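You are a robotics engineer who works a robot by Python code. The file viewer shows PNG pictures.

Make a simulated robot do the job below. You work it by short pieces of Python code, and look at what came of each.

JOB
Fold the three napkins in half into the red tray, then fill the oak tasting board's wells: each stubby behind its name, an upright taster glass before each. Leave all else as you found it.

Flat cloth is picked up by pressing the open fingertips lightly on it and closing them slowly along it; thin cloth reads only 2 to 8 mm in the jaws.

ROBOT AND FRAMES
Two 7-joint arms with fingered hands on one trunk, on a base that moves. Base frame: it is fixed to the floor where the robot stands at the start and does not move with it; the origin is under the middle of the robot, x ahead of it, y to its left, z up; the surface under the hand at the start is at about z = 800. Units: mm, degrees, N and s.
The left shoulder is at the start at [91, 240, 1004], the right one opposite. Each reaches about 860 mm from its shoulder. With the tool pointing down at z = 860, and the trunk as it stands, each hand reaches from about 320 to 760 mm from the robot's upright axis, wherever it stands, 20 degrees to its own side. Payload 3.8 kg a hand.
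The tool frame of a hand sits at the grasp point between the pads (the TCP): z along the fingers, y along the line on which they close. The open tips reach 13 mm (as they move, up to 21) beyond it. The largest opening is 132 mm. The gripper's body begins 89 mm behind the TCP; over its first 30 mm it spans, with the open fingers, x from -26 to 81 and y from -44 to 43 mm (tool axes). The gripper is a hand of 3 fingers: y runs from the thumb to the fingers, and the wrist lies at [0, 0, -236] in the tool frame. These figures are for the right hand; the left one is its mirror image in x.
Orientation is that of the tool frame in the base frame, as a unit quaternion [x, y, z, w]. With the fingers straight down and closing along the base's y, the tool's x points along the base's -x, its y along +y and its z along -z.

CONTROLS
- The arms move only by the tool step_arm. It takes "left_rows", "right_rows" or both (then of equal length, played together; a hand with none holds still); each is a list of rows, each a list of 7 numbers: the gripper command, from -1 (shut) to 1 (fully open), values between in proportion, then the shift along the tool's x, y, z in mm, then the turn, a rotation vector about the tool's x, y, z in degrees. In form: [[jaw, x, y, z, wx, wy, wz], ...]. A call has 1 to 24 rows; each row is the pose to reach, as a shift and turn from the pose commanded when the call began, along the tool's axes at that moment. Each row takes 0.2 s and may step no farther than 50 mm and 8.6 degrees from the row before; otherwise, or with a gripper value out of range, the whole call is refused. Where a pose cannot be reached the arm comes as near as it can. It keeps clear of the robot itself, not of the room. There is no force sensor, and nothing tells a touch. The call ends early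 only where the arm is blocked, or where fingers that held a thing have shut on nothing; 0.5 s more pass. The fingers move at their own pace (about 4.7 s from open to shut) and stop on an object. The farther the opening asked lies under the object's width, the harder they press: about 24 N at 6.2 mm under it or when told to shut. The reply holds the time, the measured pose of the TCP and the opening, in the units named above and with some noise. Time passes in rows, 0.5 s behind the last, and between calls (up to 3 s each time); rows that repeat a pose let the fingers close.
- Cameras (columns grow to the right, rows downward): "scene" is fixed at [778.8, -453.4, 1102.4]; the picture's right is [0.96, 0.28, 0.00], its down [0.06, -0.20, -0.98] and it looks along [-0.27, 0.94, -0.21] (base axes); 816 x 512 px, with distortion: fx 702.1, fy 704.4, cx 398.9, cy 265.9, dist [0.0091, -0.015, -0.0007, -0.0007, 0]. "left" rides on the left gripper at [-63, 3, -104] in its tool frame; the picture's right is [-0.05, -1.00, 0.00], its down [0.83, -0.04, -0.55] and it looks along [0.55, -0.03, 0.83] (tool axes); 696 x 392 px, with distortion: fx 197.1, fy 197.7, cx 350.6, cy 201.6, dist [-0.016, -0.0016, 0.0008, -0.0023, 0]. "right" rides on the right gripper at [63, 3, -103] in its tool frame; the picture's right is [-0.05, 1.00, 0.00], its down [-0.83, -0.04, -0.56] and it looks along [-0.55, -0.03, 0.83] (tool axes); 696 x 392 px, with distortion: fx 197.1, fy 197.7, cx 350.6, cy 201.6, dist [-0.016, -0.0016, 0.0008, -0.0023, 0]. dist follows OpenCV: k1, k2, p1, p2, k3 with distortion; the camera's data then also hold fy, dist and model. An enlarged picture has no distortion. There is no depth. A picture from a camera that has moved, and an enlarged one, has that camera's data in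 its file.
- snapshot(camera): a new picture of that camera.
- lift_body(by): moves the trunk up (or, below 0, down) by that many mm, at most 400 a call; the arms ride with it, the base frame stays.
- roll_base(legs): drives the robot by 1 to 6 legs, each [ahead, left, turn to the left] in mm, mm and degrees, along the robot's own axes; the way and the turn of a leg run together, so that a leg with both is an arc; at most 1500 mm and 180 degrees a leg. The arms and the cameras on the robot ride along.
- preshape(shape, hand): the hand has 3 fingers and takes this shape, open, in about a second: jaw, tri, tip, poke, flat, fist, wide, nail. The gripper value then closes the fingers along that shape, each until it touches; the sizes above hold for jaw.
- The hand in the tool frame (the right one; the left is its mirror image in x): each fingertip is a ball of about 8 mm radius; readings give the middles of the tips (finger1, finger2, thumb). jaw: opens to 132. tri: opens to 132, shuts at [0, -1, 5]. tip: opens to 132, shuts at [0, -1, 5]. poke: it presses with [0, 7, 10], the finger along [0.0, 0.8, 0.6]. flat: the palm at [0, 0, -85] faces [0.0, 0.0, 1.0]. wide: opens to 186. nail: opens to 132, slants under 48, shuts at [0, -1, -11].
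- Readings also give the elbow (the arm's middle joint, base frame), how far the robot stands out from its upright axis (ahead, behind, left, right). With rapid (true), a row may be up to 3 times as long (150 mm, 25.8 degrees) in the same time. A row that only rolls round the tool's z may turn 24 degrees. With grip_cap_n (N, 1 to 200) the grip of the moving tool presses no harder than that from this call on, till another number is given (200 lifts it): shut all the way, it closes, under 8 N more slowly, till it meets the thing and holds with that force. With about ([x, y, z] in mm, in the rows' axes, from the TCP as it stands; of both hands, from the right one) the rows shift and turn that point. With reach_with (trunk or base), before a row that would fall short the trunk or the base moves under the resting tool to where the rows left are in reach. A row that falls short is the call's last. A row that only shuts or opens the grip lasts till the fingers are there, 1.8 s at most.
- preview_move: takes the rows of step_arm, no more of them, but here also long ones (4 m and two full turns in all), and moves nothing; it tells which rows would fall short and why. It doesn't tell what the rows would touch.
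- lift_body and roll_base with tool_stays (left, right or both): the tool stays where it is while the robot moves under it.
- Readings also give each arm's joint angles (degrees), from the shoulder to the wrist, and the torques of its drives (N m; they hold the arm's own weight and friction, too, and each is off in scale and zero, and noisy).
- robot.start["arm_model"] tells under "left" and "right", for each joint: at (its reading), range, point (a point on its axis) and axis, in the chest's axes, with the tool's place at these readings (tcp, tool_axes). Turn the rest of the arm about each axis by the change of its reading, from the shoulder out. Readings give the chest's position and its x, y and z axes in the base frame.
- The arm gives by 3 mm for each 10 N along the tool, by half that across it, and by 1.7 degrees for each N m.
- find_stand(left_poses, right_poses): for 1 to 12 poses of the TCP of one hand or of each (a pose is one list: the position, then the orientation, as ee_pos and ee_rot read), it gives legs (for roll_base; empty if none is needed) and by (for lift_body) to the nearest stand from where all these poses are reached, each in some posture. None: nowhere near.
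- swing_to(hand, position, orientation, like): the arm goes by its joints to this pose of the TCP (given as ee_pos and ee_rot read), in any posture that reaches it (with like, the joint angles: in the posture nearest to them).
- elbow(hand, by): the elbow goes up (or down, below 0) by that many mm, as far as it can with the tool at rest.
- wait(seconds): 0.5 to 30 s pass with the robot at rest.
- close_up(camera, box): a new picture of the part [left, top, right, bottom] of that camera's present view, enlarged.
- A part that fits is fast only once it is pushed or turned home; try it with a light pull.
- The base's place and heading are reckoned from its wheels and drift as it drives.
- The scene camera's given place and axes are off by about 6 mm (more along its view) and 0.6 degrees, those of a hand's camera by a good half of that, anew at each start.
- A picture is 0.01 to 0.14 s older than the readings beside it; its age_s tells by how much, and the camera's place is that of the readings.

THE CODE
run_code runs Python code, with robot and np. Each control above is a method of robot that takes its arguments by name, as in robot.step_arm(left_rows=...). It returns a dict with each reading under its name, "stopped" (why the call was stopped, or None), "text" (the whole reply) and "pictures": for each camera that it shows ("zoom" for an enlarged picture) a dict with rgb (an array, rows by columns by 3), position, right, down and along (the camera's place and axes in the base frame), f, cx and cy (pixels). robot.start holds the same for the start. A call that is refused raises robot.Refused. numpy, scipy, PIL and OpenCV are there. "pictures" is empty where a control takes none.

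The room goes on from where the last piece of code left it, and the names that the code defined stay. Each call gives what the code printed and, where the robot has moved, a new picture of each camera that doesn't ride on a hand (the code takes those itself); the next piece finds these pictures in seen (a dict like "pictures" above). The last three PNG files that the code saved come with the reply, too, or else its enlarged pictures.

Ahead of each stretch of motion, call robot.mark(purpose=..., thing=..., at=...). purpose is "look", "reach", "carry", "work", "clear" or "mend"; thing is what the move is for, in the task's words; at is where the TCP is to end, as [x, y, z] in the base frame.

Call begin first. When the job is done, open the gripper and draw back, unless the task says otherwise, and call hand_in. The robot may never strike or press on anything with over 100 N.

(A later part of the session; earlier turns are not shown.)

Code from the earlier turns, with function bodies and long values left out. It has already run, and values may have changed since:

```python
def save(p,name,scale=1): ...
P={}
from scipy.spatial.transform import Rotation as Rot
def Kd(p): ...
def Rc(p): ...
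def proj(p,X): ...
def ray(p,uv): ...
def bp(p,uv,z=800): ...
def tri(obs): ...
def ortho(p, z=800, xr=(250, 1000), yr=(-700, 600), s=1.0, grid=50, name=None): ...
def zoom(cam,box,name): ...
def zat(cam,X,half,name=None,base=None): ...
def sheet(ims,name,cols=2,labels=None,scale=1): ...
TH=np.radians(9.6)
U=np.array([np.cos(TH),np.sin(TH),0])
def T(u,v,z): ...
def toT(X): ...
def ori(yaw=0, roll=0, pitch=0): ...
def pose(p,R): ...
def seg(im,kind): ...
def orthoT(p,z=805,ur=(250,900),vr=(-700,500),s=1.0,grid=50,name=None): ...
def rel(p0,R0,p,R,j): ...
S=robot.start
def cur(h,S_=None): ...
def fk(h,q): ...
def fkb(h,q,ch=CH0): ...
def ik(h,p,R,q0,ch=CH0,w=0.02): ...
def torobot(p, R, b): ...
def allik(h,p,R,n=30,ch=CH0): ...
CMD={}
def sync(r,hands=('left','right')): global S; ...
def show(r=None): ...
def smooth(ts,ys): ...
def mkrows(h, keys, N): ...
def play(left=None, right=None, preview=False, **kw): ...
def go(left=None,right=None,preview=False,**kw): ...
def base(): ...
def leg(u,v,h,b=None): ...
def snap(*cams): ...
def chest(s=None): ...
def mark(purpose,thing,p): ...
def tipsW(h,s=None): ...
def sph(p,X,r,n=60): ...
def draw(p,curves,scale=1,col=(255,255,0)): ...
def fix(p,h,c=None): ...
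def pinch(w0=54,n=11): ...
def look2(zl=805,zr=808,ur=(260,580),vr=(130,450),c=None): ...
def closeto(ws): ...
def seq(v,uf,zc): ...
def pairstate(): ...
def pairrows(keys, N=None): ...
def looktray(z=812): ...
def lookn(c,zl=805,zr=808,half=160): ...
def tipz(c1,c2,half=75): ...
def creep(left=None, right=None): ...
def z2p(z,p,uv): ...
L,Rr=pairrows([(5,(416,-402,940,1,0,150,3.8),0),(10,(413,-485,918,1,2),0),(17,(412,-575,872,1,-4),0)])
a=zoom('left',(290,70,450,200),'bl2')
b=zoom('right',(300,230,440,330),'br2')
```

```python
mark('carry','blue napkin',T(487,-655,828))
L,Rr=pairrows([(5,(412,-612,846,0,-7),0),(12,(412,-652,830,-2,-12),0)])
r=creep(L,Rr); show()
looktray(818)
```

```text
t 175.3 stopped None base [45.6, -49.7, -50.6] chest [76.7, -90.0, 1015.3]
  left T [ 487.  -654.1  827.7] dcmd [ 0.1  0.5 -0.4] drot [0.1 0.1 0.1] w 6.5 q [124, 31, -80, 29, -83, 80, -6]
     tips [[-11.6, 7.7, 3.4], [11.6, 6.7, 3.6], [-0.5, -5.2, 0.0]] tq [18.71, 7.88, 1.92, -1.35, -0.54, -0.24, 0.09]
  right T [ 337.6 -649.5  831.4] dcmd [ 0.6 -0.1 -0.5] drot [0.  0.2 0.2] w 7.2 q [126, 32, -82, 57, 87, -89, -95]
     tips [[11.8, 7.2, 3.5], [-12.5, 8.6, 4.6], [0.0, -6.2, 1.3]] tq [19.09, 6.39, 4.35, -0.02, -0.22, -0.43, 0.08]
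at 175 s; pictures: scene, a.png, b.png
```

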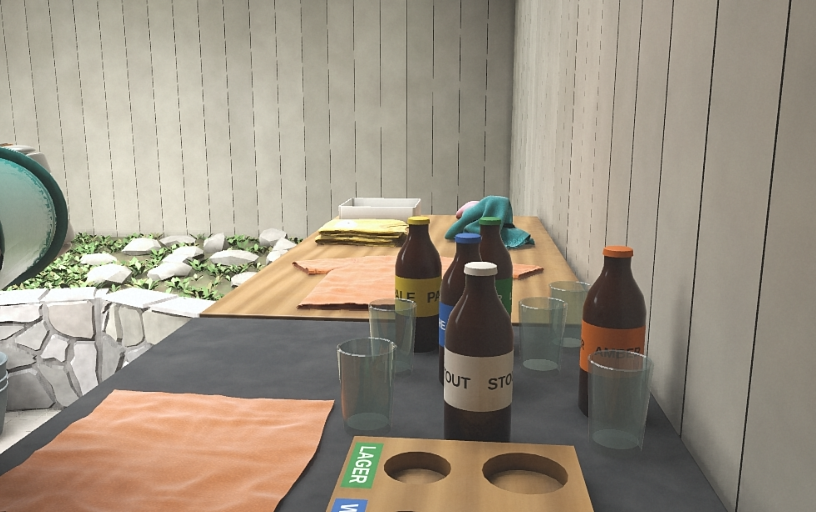

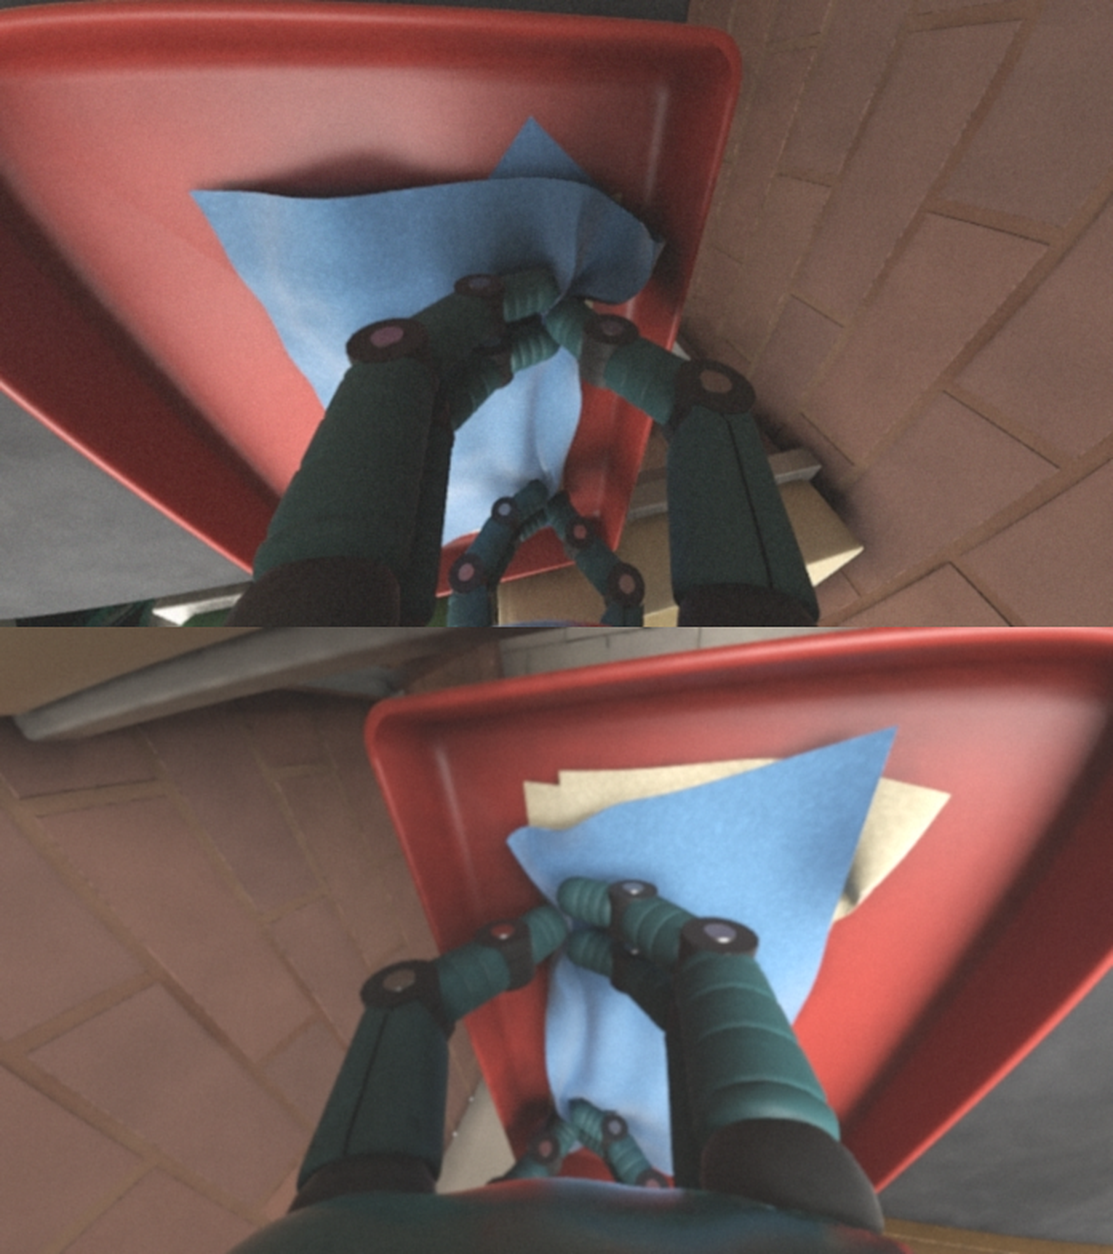

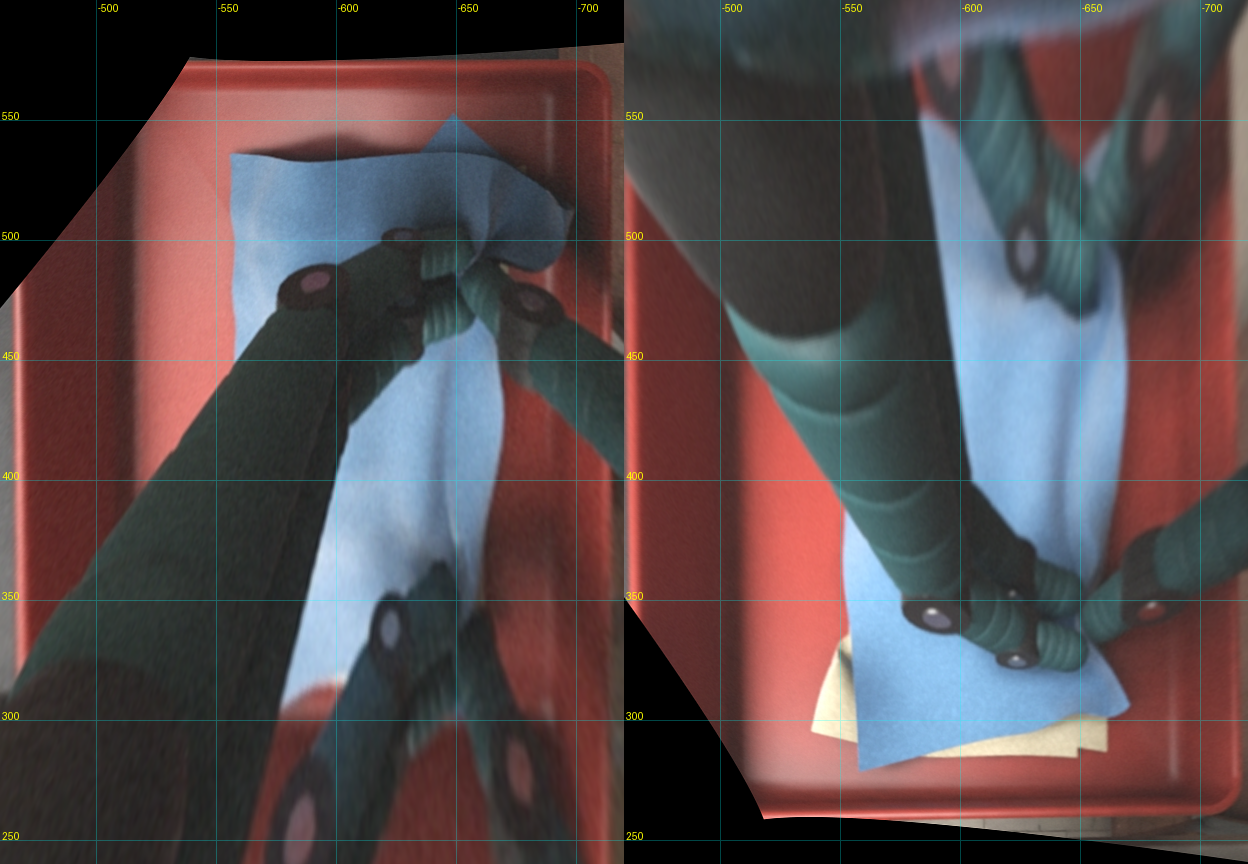

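```python
mark('clear','blue napkin',T(490,-625,895))
p,R=CMD['left']
r=go(left=[(5,T(487,-653,831),ori(-2,-12),24),(9,T(487,-648,850),ori(-2,-13),30),(15,T(490,-625,895),ori(-2,-15),34)])
show(); looktray(815)
```

```text
t 179.4 stopped None base [45.6, -49.7, -50.6] chest [76.6, -90.1, 1015.3]
  left T [ 490.5 -625.5  894.8] dcmd [ 0.5 -0.5 -0.2] drot [ 0.4 -0.  -0.1] w 31.2 q [128, 44, -79, 51, -83, 82, 4]
     tips [[-11.8, 25.3, 5.5], [11.6, 24.8, 5.1], [0.0, -25.6, 5.6]] tq [18.53, 4.81, 3.28, -1.74, 0.0, -0.13, -0.07]
  right T [ 337.2 -649.6  831.6] dcmd [ 0.1 -0.2 -0.3] drot [0.  0.2 0.2] w 7.2 q [126, 32, -82, 57, 87, -89, -95]
     tips [[11.8, 7.2, 3.5], [-12.5, 8.6, 4.6], [0.0, -6.2, 1.3]] tq [19.49, 5.19, 4.57, -0.13, -0.18, -0.04, 0.04]
at 179 s; pictures: scene, a.png, b.png
```

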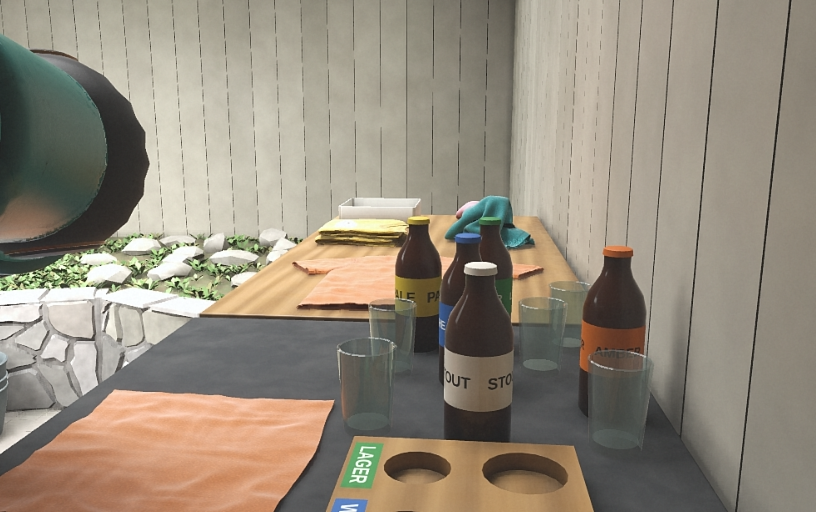

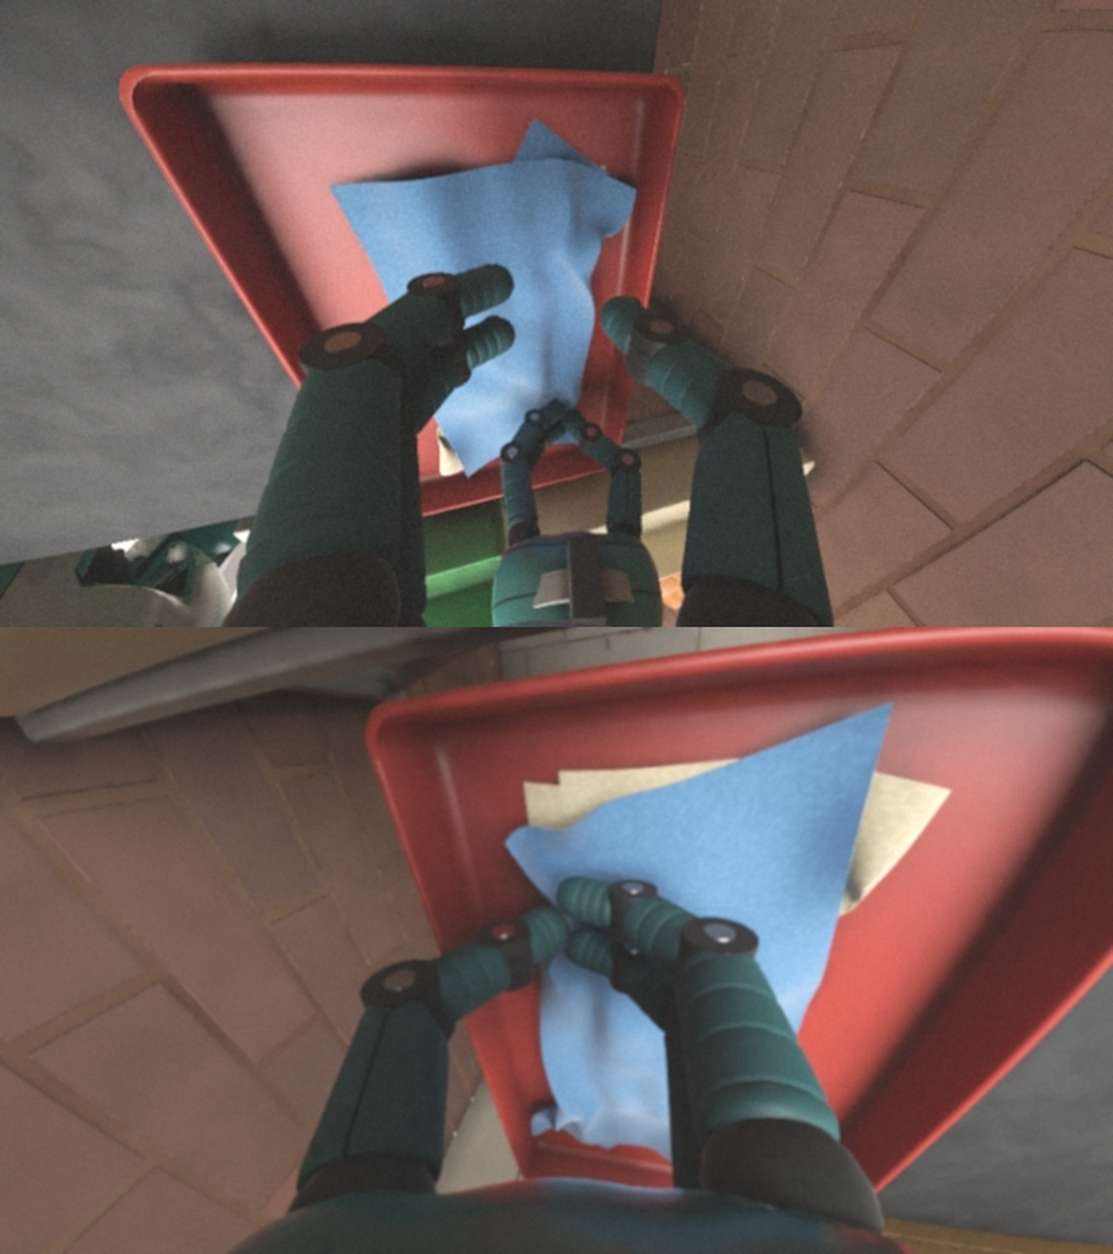

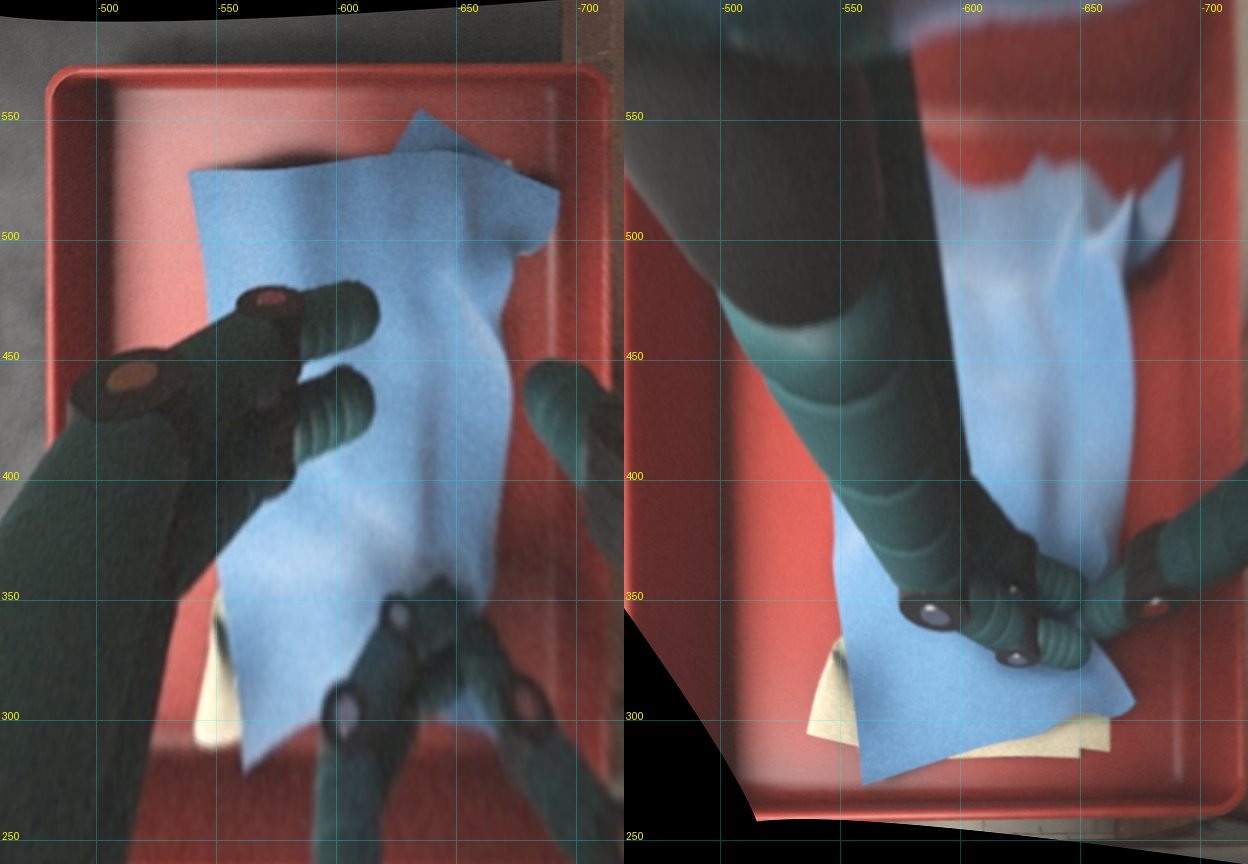

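```python
a=zoom('left',(280,50,430,170),'bl3'); b=zoom('right',(310,270,440,350),'br3')
save(a,'bl3.png',1.8); save(b,'br3.png',1.5)
A=fix(P['left'],'left')
for nm,uv in [('corner',(535/1.6,119/1.6)),('fold end',(636/1.6,190/1.6)),('top corner',(331/1.6,186/1.6))]:
    print(nm,[np.round(toT(np.ravel(bp(A,uv,z)))).tolist() for z in (805,810,815,825)])
# tray far wall: floor edge and rim
for nm,uv,z in [('rim',(400/1.6,70/1.6),837),('floor edge',(400/1.6,100/1.6),806)]:
    print(nm,np.round(toT(np.ravel(bp(A,uv,z)))))
print(robot.start['text'][:100]); print(S['text'])
```

```text
bl3 (390, 696, 3) {'position': array([ 646.4, -498. ,  995.2]), 'right': array([ 0.177, -0.951,  0.253]), 'down': array([-0.838, -0.011,  0.546]), 'along': array([-0.516, -0.308, -0.799]), 'f': np.float64(627.8), 'cx': np.float64(332.0), 'cy': np.float64(489.9), 'age_s': np.float64(0.031)}
br3 (390, 696, 3) {'position': array([ 374.4, -568.6,  932.7]), 'right': array([-0.082,  0.975, -0.207]), 'down': array([0.815, 0.185, 0.549]), 'along': array([ 0.574, -0.124, -0.81 ]), 'f': np.float64(938.6), 'cx': np.float64(227.8), 'cy': np.float64(-325.2), 'age_s': np.float64(0.037)}
corner [[554.0, -637.0, 805.0], [554.0, -636.0, 810.0], [554.0, -635.0, 815.0], [554.0, -633.0, 825.0]]
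fold end [[518.0, -698.0, 805.0], [519.0, -696.0, 810.0], [520.0, -693.0, 815.0], [522.0, -688.0, 825.0]]
top corner [[527.0, -536.0, 805.0], [527.0, -537.0, 810.0], [528.0, -539.0, 815.0], [530.0, -543.0, 825.0]]
rim [ 570. -582.  837.]
floor edge [ 561. -576.  806.]
t: 0.0
left_ee_pos: [375.5, 480.4, 1042.9]
left_ee_rot: [-0.005, 1.0, 0.0, 0.001]
left_width: 132.0

t: 179.4
left_ee_pos: [587.9, -534.9, 894.8]
left_ee_rot: [-0.065, 0.99, -0.127, 0.009]
left_width: 31.2
left_shape: jaw
left_fingertips: [[-11.8, 25.3, 5.5], [11.6, 24.8, 5.1], [0.0, -25.6, 5.6]]
left_joint angles: [127.8, 43.9, -79.1, 50.8, -82.6, 82.2, 3.5]
left_joint torques: [18.53, 4.81, 3.28, -1.74, 0.0, -0.13, -0.07]
left_elbow: [530.0, -182.9, 1084.1]
right_ee_pos: [440.8, -584.3, 831.6]
right_ee_rot: [-0.068, 0.992, -0.104, 0.005]
right_width: 7.2
right_shape: jaw
right_fingertips: [[11.8, 7.2, 3.5], [-12.5, 8.6, 4.6], [0.0, -6.2, 1.3]]
right_joint angles: [126.4, 31.7, -81.6, 57.3, 86.6, -88.9, -95.3]
right_joint torques: [19.49, 5.19, 4.57, -0.13, -0.18, -0.04, 0.04]
right_elbow: [135.9, -518.9, 1060.1]
left joints allow a turn about the tool's z of: [170.0, -170.0]
trunk travel left (down, up): [-314.0, 168.0]
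robot x, y, heading: [45.6, -49.7, -50.6]
stands out: [770.0, 290.0, 360.0, 310.0]
chest position: [76.6, -90.1, 1015.3]
chest axes: [[0.5411, -0.6576, -0.5241], [0.7722, 0.6354, 0.0], [0.333, -0.4048, 0.8516]]
at 179 s; pictures: bl3.png, br3.png
```

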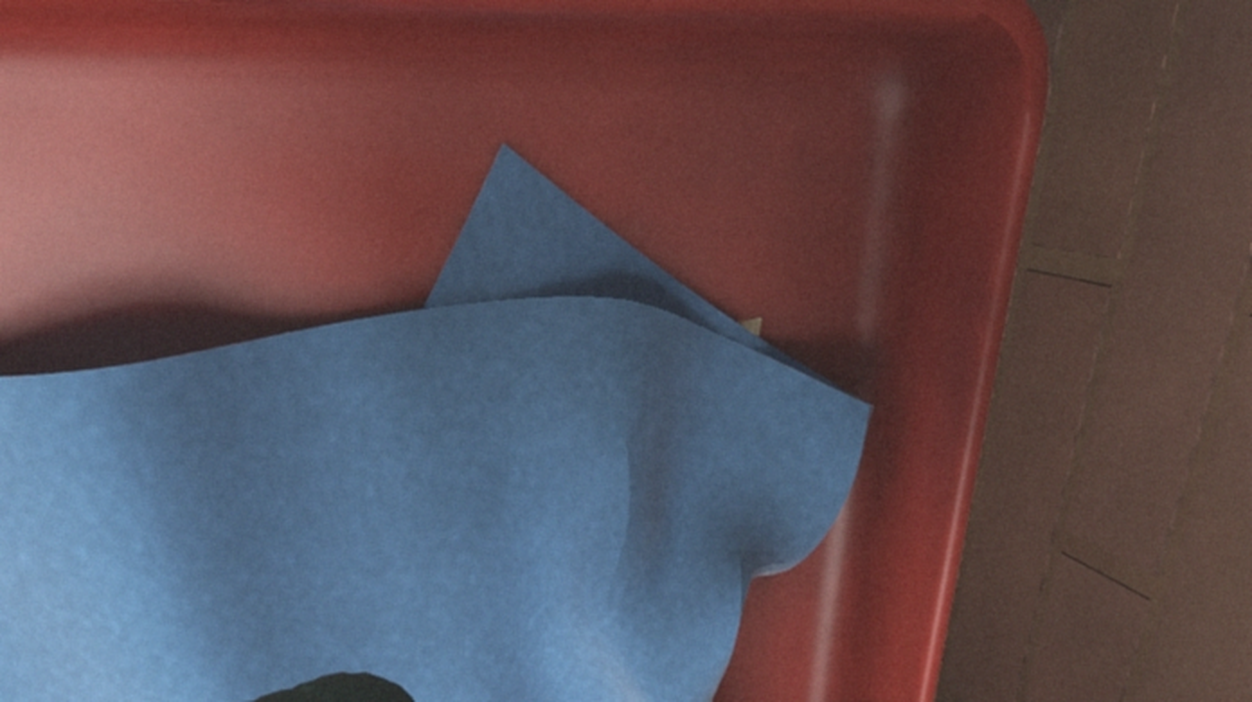

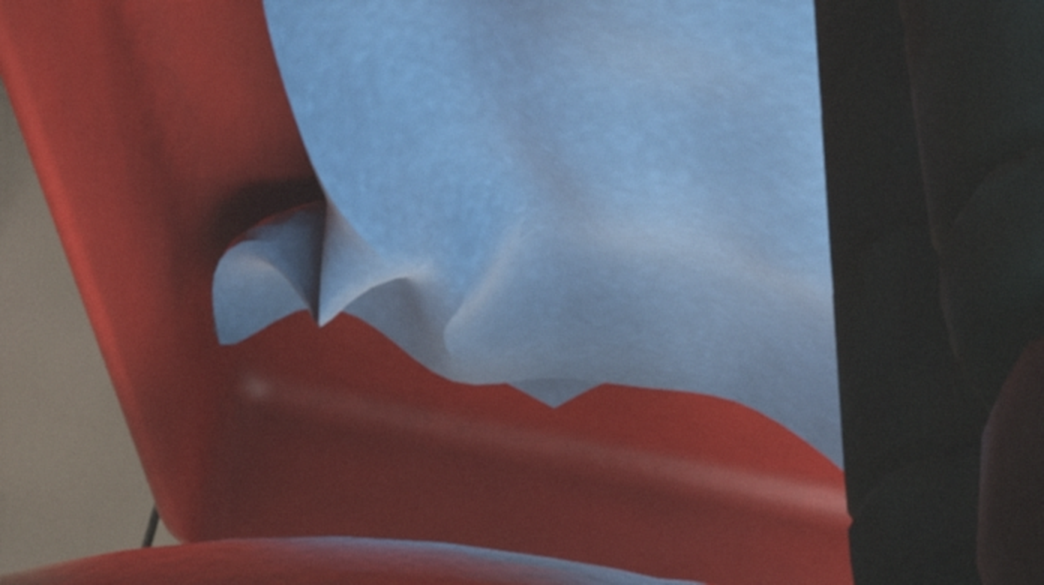

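```python
Rth=Rot.from_rotvec(U*np.radians(-24))*ori(-90,18)
print(U,np.round(Rot.from_euler('z',-TH).apply(Rth.as_matrix().T),2))
def thp(u,v,z,R=Rth,t=(0,-75,4)): return T(u,v,z)-R.apply(t)
print(toT(thp(545,-638,830)))
for t in ([12,74,5],[-12,74,5]): print(toT(thp(545,-638,813)+Rth.apply(t)))
Rm=Rot.from_rotvec(U*np.radians(-20))*ori(-50,8)
go(left=[(8,T(540,-622,915),Rm,80),(16,thp(545,-636,850),Rth,125),(20,thp(545,-638,828),Rth,132),(22,thp(545,-638,813),Rth,132),(24,thp(538,-555,813),Rth,132)],preview=True)
```

```text
[0.98599604 0.16676875 0.        ] [[ 0.    0.91 -0.41]
 [ 0.95  0.13  0.28]
 [ 0.31 -0.39 -0.87]]
[ 615.09317074 -627.02604174  854.64791381]
[ 687.01643792 -608.69669234  849.31318658]
[ 687.01643792 -630.62178332  859.07486602]
every row is in reach
left fingertips at the last pose, as now bent (base frame): [[717.0, -441.0, 844.0], [713.0, -419.0, 835.0], [668.0, -444.0, 826.0]]
at 179 s; pictures: scene
```

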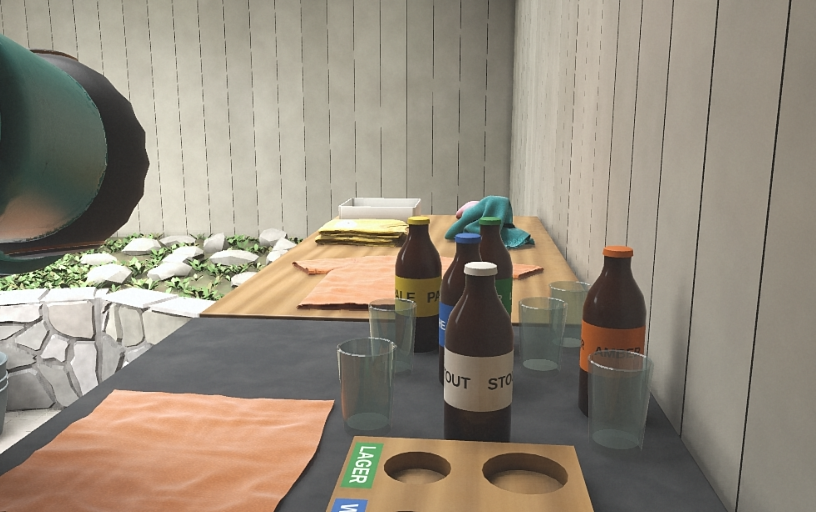

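```python
mark('mend','blue napkin',thp(545,-638,826))
go(left=[(8,T(545,-622,915),Rm,85),(16,thp(545,-636,856),Rth,132),(21,thp(545,-638,826),Rth,132)])
show(); snap('left','right')
p,R=cur('left'); tip=p+R.apply(S['left_fingertips'][2]); print('thumb',toT(tip))
a=zat('left',tip,70,'bl4'); b=zat('right',tip,50,'br4')
A=fix(P['left'],'left')
sheet([P['left']['rgb'],a['rgb'],P['right']['rgb'],b['rgb']],'a.png',2)
orthoT(A,807,(480,600),(-720,-520),s=5,grid=20,name='b.png')
```

```text
t 184.1 stopped None base [45.6, -49.7, -50.6] chest [76.6, -90.1, 1015.3]
  left T [ 615.3 -627.   850.5] dcmd [ 0.2  0.  -0.1] drot [ 0.2  0.3 -0.1] w 131.5 q [122, 52, -85, 58, -100, 66, -78]
     tips [[-11.9, 73.6, 5.6], [11.8, 74.3, 4.9], [-0.2, -74.3, 4.8]] tq [17.32, 5.6, 3.94, -2.02, -0.38, -0.33, -0.03]
  right T [ 337.3 -649.5  831.7] dcmd [ 0.3 -0.2 -0.2] drot [0.  0.2 0.2] w 7.2 q [126, 32, -82, 57, 87, -89, -95]
     tips [[11.8, 7.2, 3.5], [-12.5, 8.6, 4.6], [0.0, -6.2, 1.3]] tq [19.15, 5.37, 4.56, -0.08, -0.2, -0.02, 0.02]
thumb [ 545.95735922 -638.12314863  825.65164993]
at 184 s; pictures: scene, a.png, b.png
```

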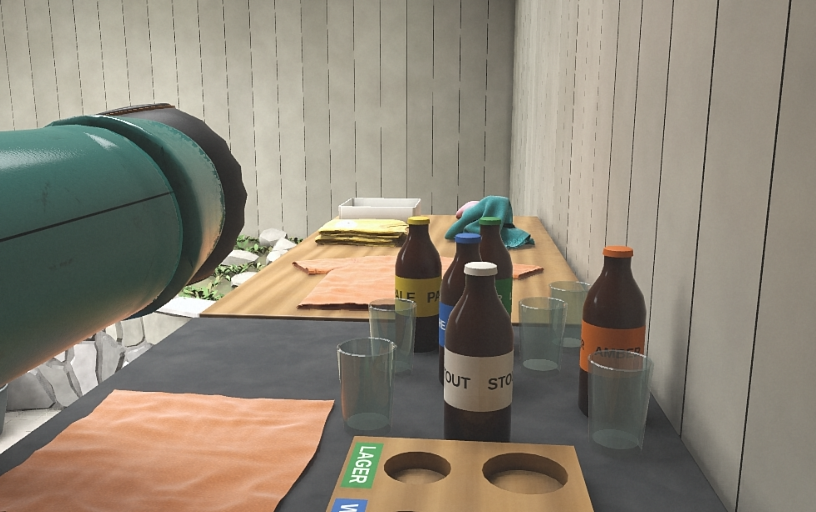

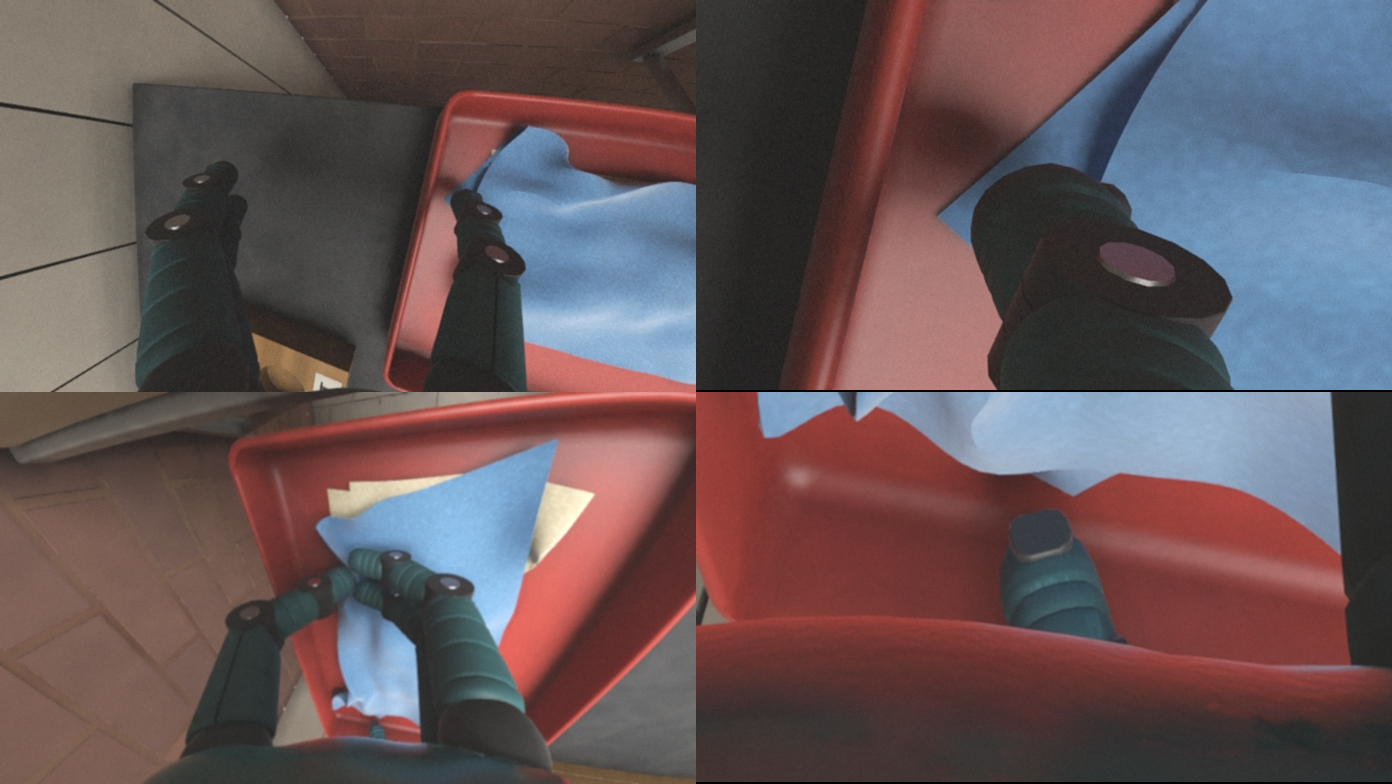

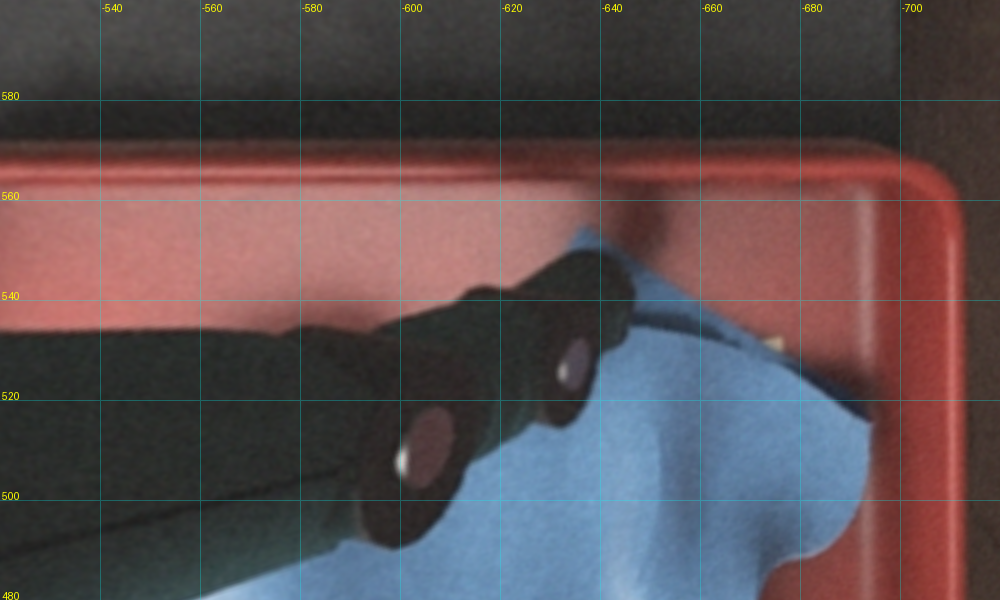

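```python
def thz():
    p,R=cur('left'); return toT(p+R.apply(S['left_fingertips'][2]))
go(left=[(3,thp(545.5,-638,816),Rth,132),(5,thp(545.5,-638,812.5),Rth,132)])
show(); print(thz()); snap('left','right')
tip=T(*thz()); a=zat('left',tip,60,'bl5'); b=zat('right',tip,40,'br5'); sheet([a['rgb'],b['rgb']],'a.png',2)
```

```text
t 185.2 stopped None base [45.6, -49.7, -50.5] chest [76.4, -89.7, 1015.4]
  left T [ 615.3 -626.6  840. ] dcmd [-0.3  0.4  2.9] drot [ 0.   0.4 -0.2] w 131.5 q [121, 52, -85, 58, -101, 65, -78]
     tips [[-11.9, 73.6, 5.6], [11.8, 74.3, 4.9], [-0.2, -74.3, 4.8]] tq [14.64, 4.77, 3.03, -0.85, -0.06, -0.1, -0.21]
  right T [ 336.8 -649.1  832. ] dcmd [-0.3  0.3  0.1] drot [0.  0.2 0.2] w 7.2 q [126, 32, -82, 57, 87, -89, -95]
     tips [[11.8, 7.2, 3.5], [-12.5, 8.6, 4.6], [0.0, -6.2, 1.3]] tq [18.9, 5.33, 4.51, -0.12, -0.21, 0.0, 0.05]
[ 545.94177515 -637.72272435  815.37962643]
at 185 s; pictures: scene, a.png
```

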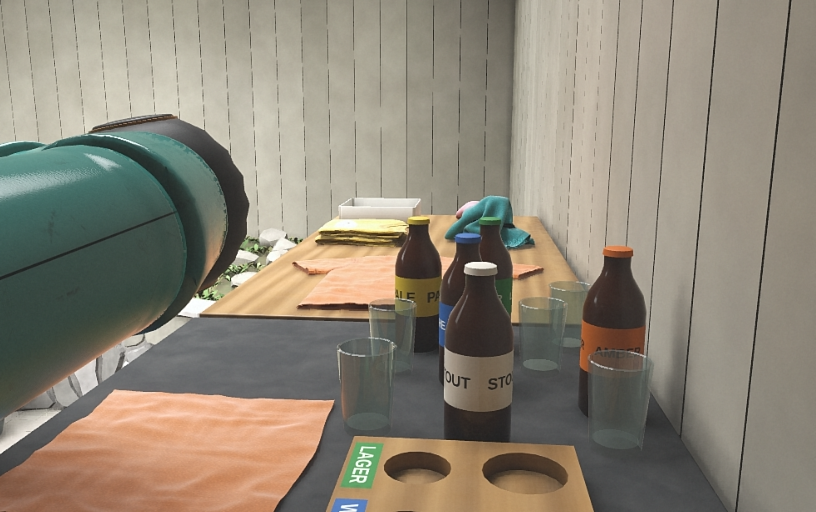

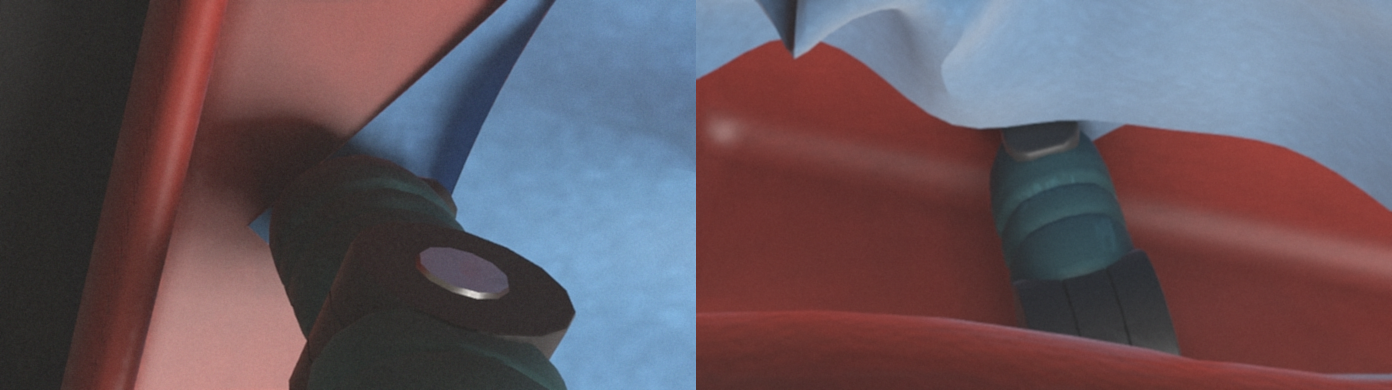

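```python
mark('mend','blue napkin',thp(540,-560,814))
go(left=[(2,thp(545.5,-634,813.8),Rth,132),(8,thp(545,-603,813.8),Rth,132)])
show(); print(thz()); snap('left','right')
tip=T(*thz()); a=zat('left',tip,90,'bl5'); b=zat('right',tip,60,'br5'); sheet([a['rgb'],b['rgb']],'a.png',2)
orthoT(fix(P['left'],'left'),809,(460,600),(-720,-480),s=4,grid=20,name='b.png')
```

```text
t 187.2 stopped None base [45.6, -49.8, -50.6] chest [76.4, -90.0, 1015.4]
  left T [ 614.7 -593.   839.7] dcmd [-0.4 -1.   1.3] drot [-0.4  0.4  0. ] w 132.0 q [121, 59, -85, 71, -103, 66, -72]
     tips [[-11.9, 73.6, 5.6], [11.8, 74.3, 4.9], [-0.2, -74.3, 4.8]] tq [14.09, 5.19, 3.38, -1.23, -0.07, 0.29, -0.34]
  right T [ 336.7 -649.2  831.8] dcmd [-0.3  0.1 -0.1] drot [0.  0.2 0.2] w 7.2 q [126, 32, -82, 57, 87, -89, -95]
     tips [[11.8, 7.2, 3.5], [-12.5, 8.6, 4.6], [0.0, -6.2, 1.3]] tq [19.24, 5.11, 4.57, -0.21, -0.21, -0.03, 0.06]
[ 545.34443715 -604.53478914  815.2214678 ]
at 187 s; pictures: scene, a.png, b.png
```

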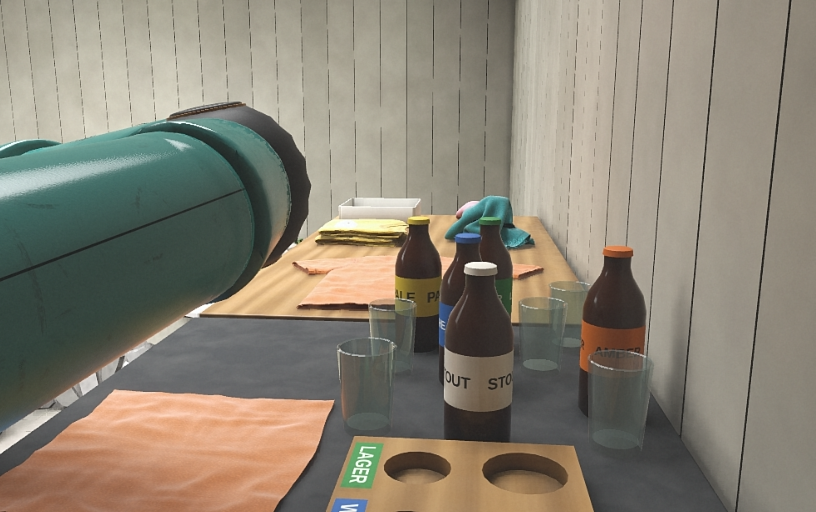

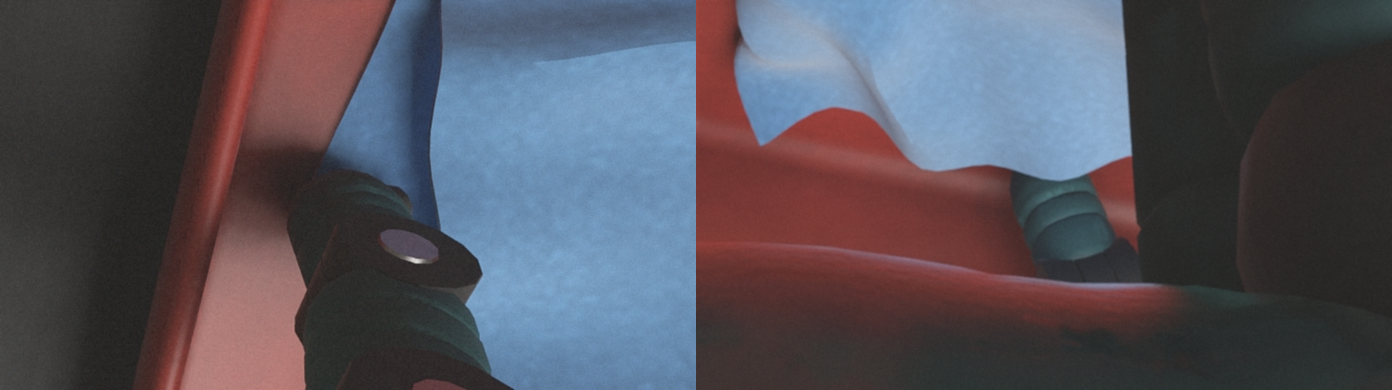

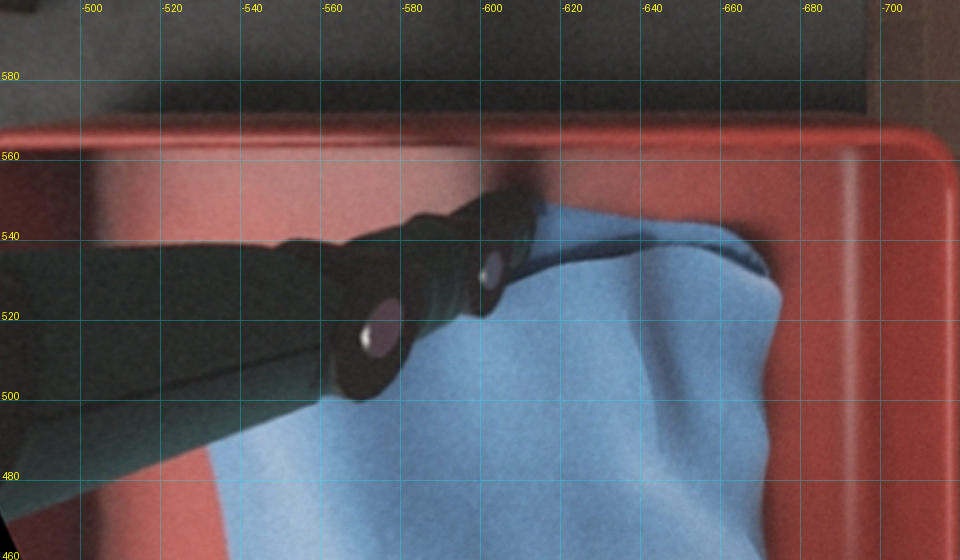

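```python
looktray(812)
```

```text
at 187 s; pictures: a.png, b.png
```

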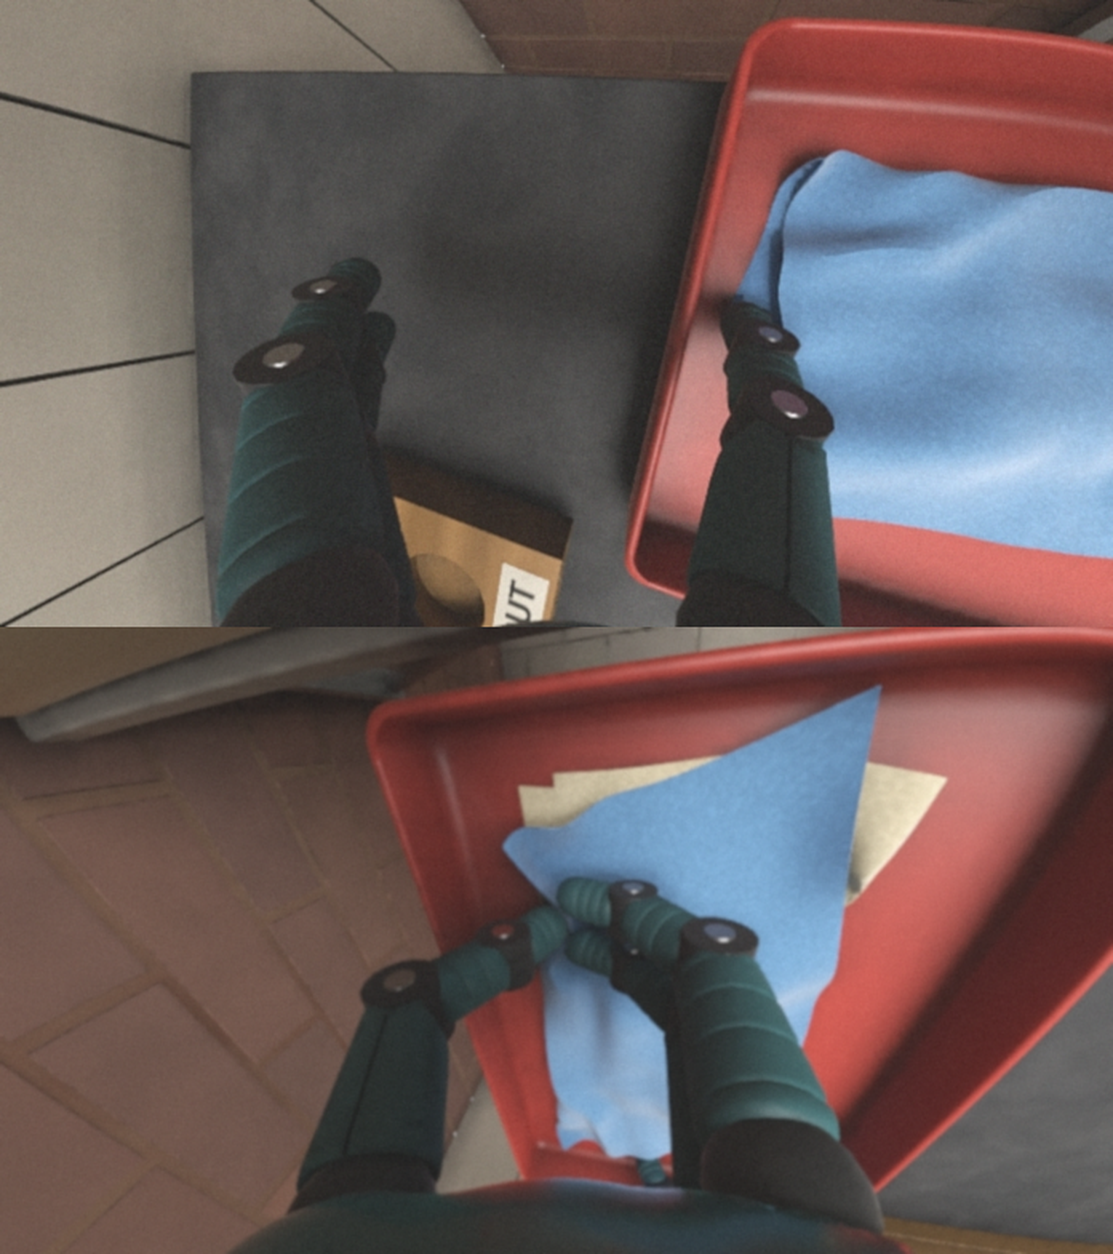

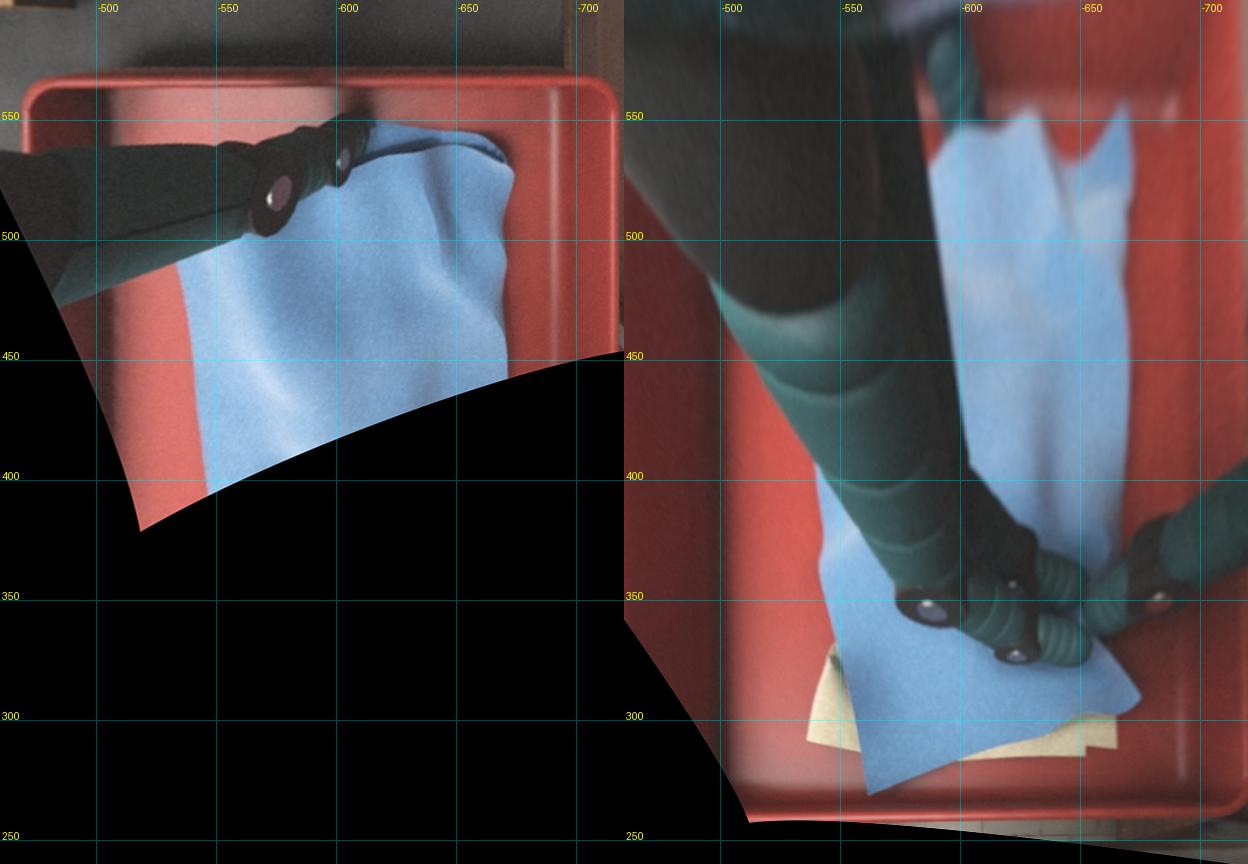

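```python
Rp=ori(0,-15,12)
def fp(u,v,z,R=Rp): return T(u,v,z)-R.apply((12,74,5))
mark('mend','blue napkin',fp(472,-543,830))
keys=[(5,T(337,-648,835),ori(-2,-12),24),(9,T(342,-642,856),ori(-2,-13),40),(16,T(410,-620,885),ori(0,-15,6),100),(21,fp(468,-543,852),Rp,132),(24,fp(472,-543,831),Rp,132)]
go(right=keys,preview=True)
go(right=keys); show(); looktray(811)
p,R=cur('right'); print(toT(p+R.apply(S['right_fingertips'][0])))
```

```text
right hand would fall short: row 22, 23, 24 (row 22: the arm is stretched; short by 7.0 mm and 0.0 degrees; the last pose is in reach with the trunk moved by -50.0 mm; with reach_with the robot looks for a place from which the rows are in reach)
right fingertips at the last pose, as now bent (base frame): [[563.0, -521.0, 849.0], [586.0, -515.0, 853.0], [575.0, -531.0, 857.0]]
!! t: 192.4
left_ee_pos: [704.5, -481.0, 839.9]
left_ee_rot: [0.599, 0.759, -0.019, 0.255]
left_width: 132.0
left_shape: jaw
left_fingertips: [[-11.9, 73.6, 5.6], [11.8, 74.3, 4.9], [-0.2, -74.3, 4.8]]
left_joint angles: [120.7, 59.3, -85.3, 71.1, -102.7, 65.8, -72.2]
left_joint torques: [14.45, 5.26, 3.61, -0.84, -0.19, 0.07, -0.26]
left_elbow: [582.0, -106.0, 1063.1]
right_ee_pos: [568.2, -525.1, 876.9]
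right_ee_rot: [-0.07, 0.984, -0.121, 0.113]
right_width: 131.8
right_shape: jaw
right_fingertips: [[12.1, 74.0, 4.7], [-11.7, 73.6, 5.3], [-0.5, -75.5, 4.2]]
right_joint angles: [133.8, 4.7, -75.1, 15.8, 83.6, -80.3, -108.4]
right_joint torques: [18.83, 6.97, 1.23, 0.66, -0.2, 0.27, 0.09]
right_elbow: [226.9, -390.0, 1065.0]
right hand out of reach, approached as far as the arm can: row 22 (row 22: the arm is stretched; short by 7.0 mm and 0.0 degrees)
right joints allow a turn about the tool's z of: [280.0, -60.0]
trunk travel left (down, up): [-314.0, 168.0]
robot x, y, heading: [45.6, -49.7, -50.6]
stands out: [800.0, 290.0, 450.0, 320.0]
chest position: [76.4, -90.0, 1015.3]
chest axes: [[0.5413, -0.6577, -0.5239], [0.7722, 0.6354, 0.0002], [0.3328, -0.4047, 0.8518]]
t 192.4 stopped None base [45.6, -49.7, -50.6] chest [76.4, -90.0, 1015.3]
  left T [ 614.4 -591.8  839.9] dcmd [0. 0. 0.] drot [0. 0. 0.] w 132.0 q [121, 59, -85, 71, -103, 66, -72]
     tips [[-11.9, 73.6, 5.6], [11.8, 74.3, 4.9], [-0.2, -74.3, 4.8]] tq [14.45, 5.26, 3.61, -0.84, -0.19, 0.07, -0.26]
  right T [ 472.7 -612.5  876.9] dcmd [0. 0. 0.] drot [0. 0. 0.] w 131.8 q [134, 5, -75, 16, 84, -80, -108]
     tips [[12.1, 74.0, 4.7], [-11.7, 73.6, 5.3], [-0.5, -75.5, 4.2]] tq [18.83, 6.97, 1.23, 0.66, -0.2, 0.27, 0.09]
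[ 465.57200158 -542.26810268  851.1915204 ]
at 192 s; pictures: scene, a.png, b.png
```

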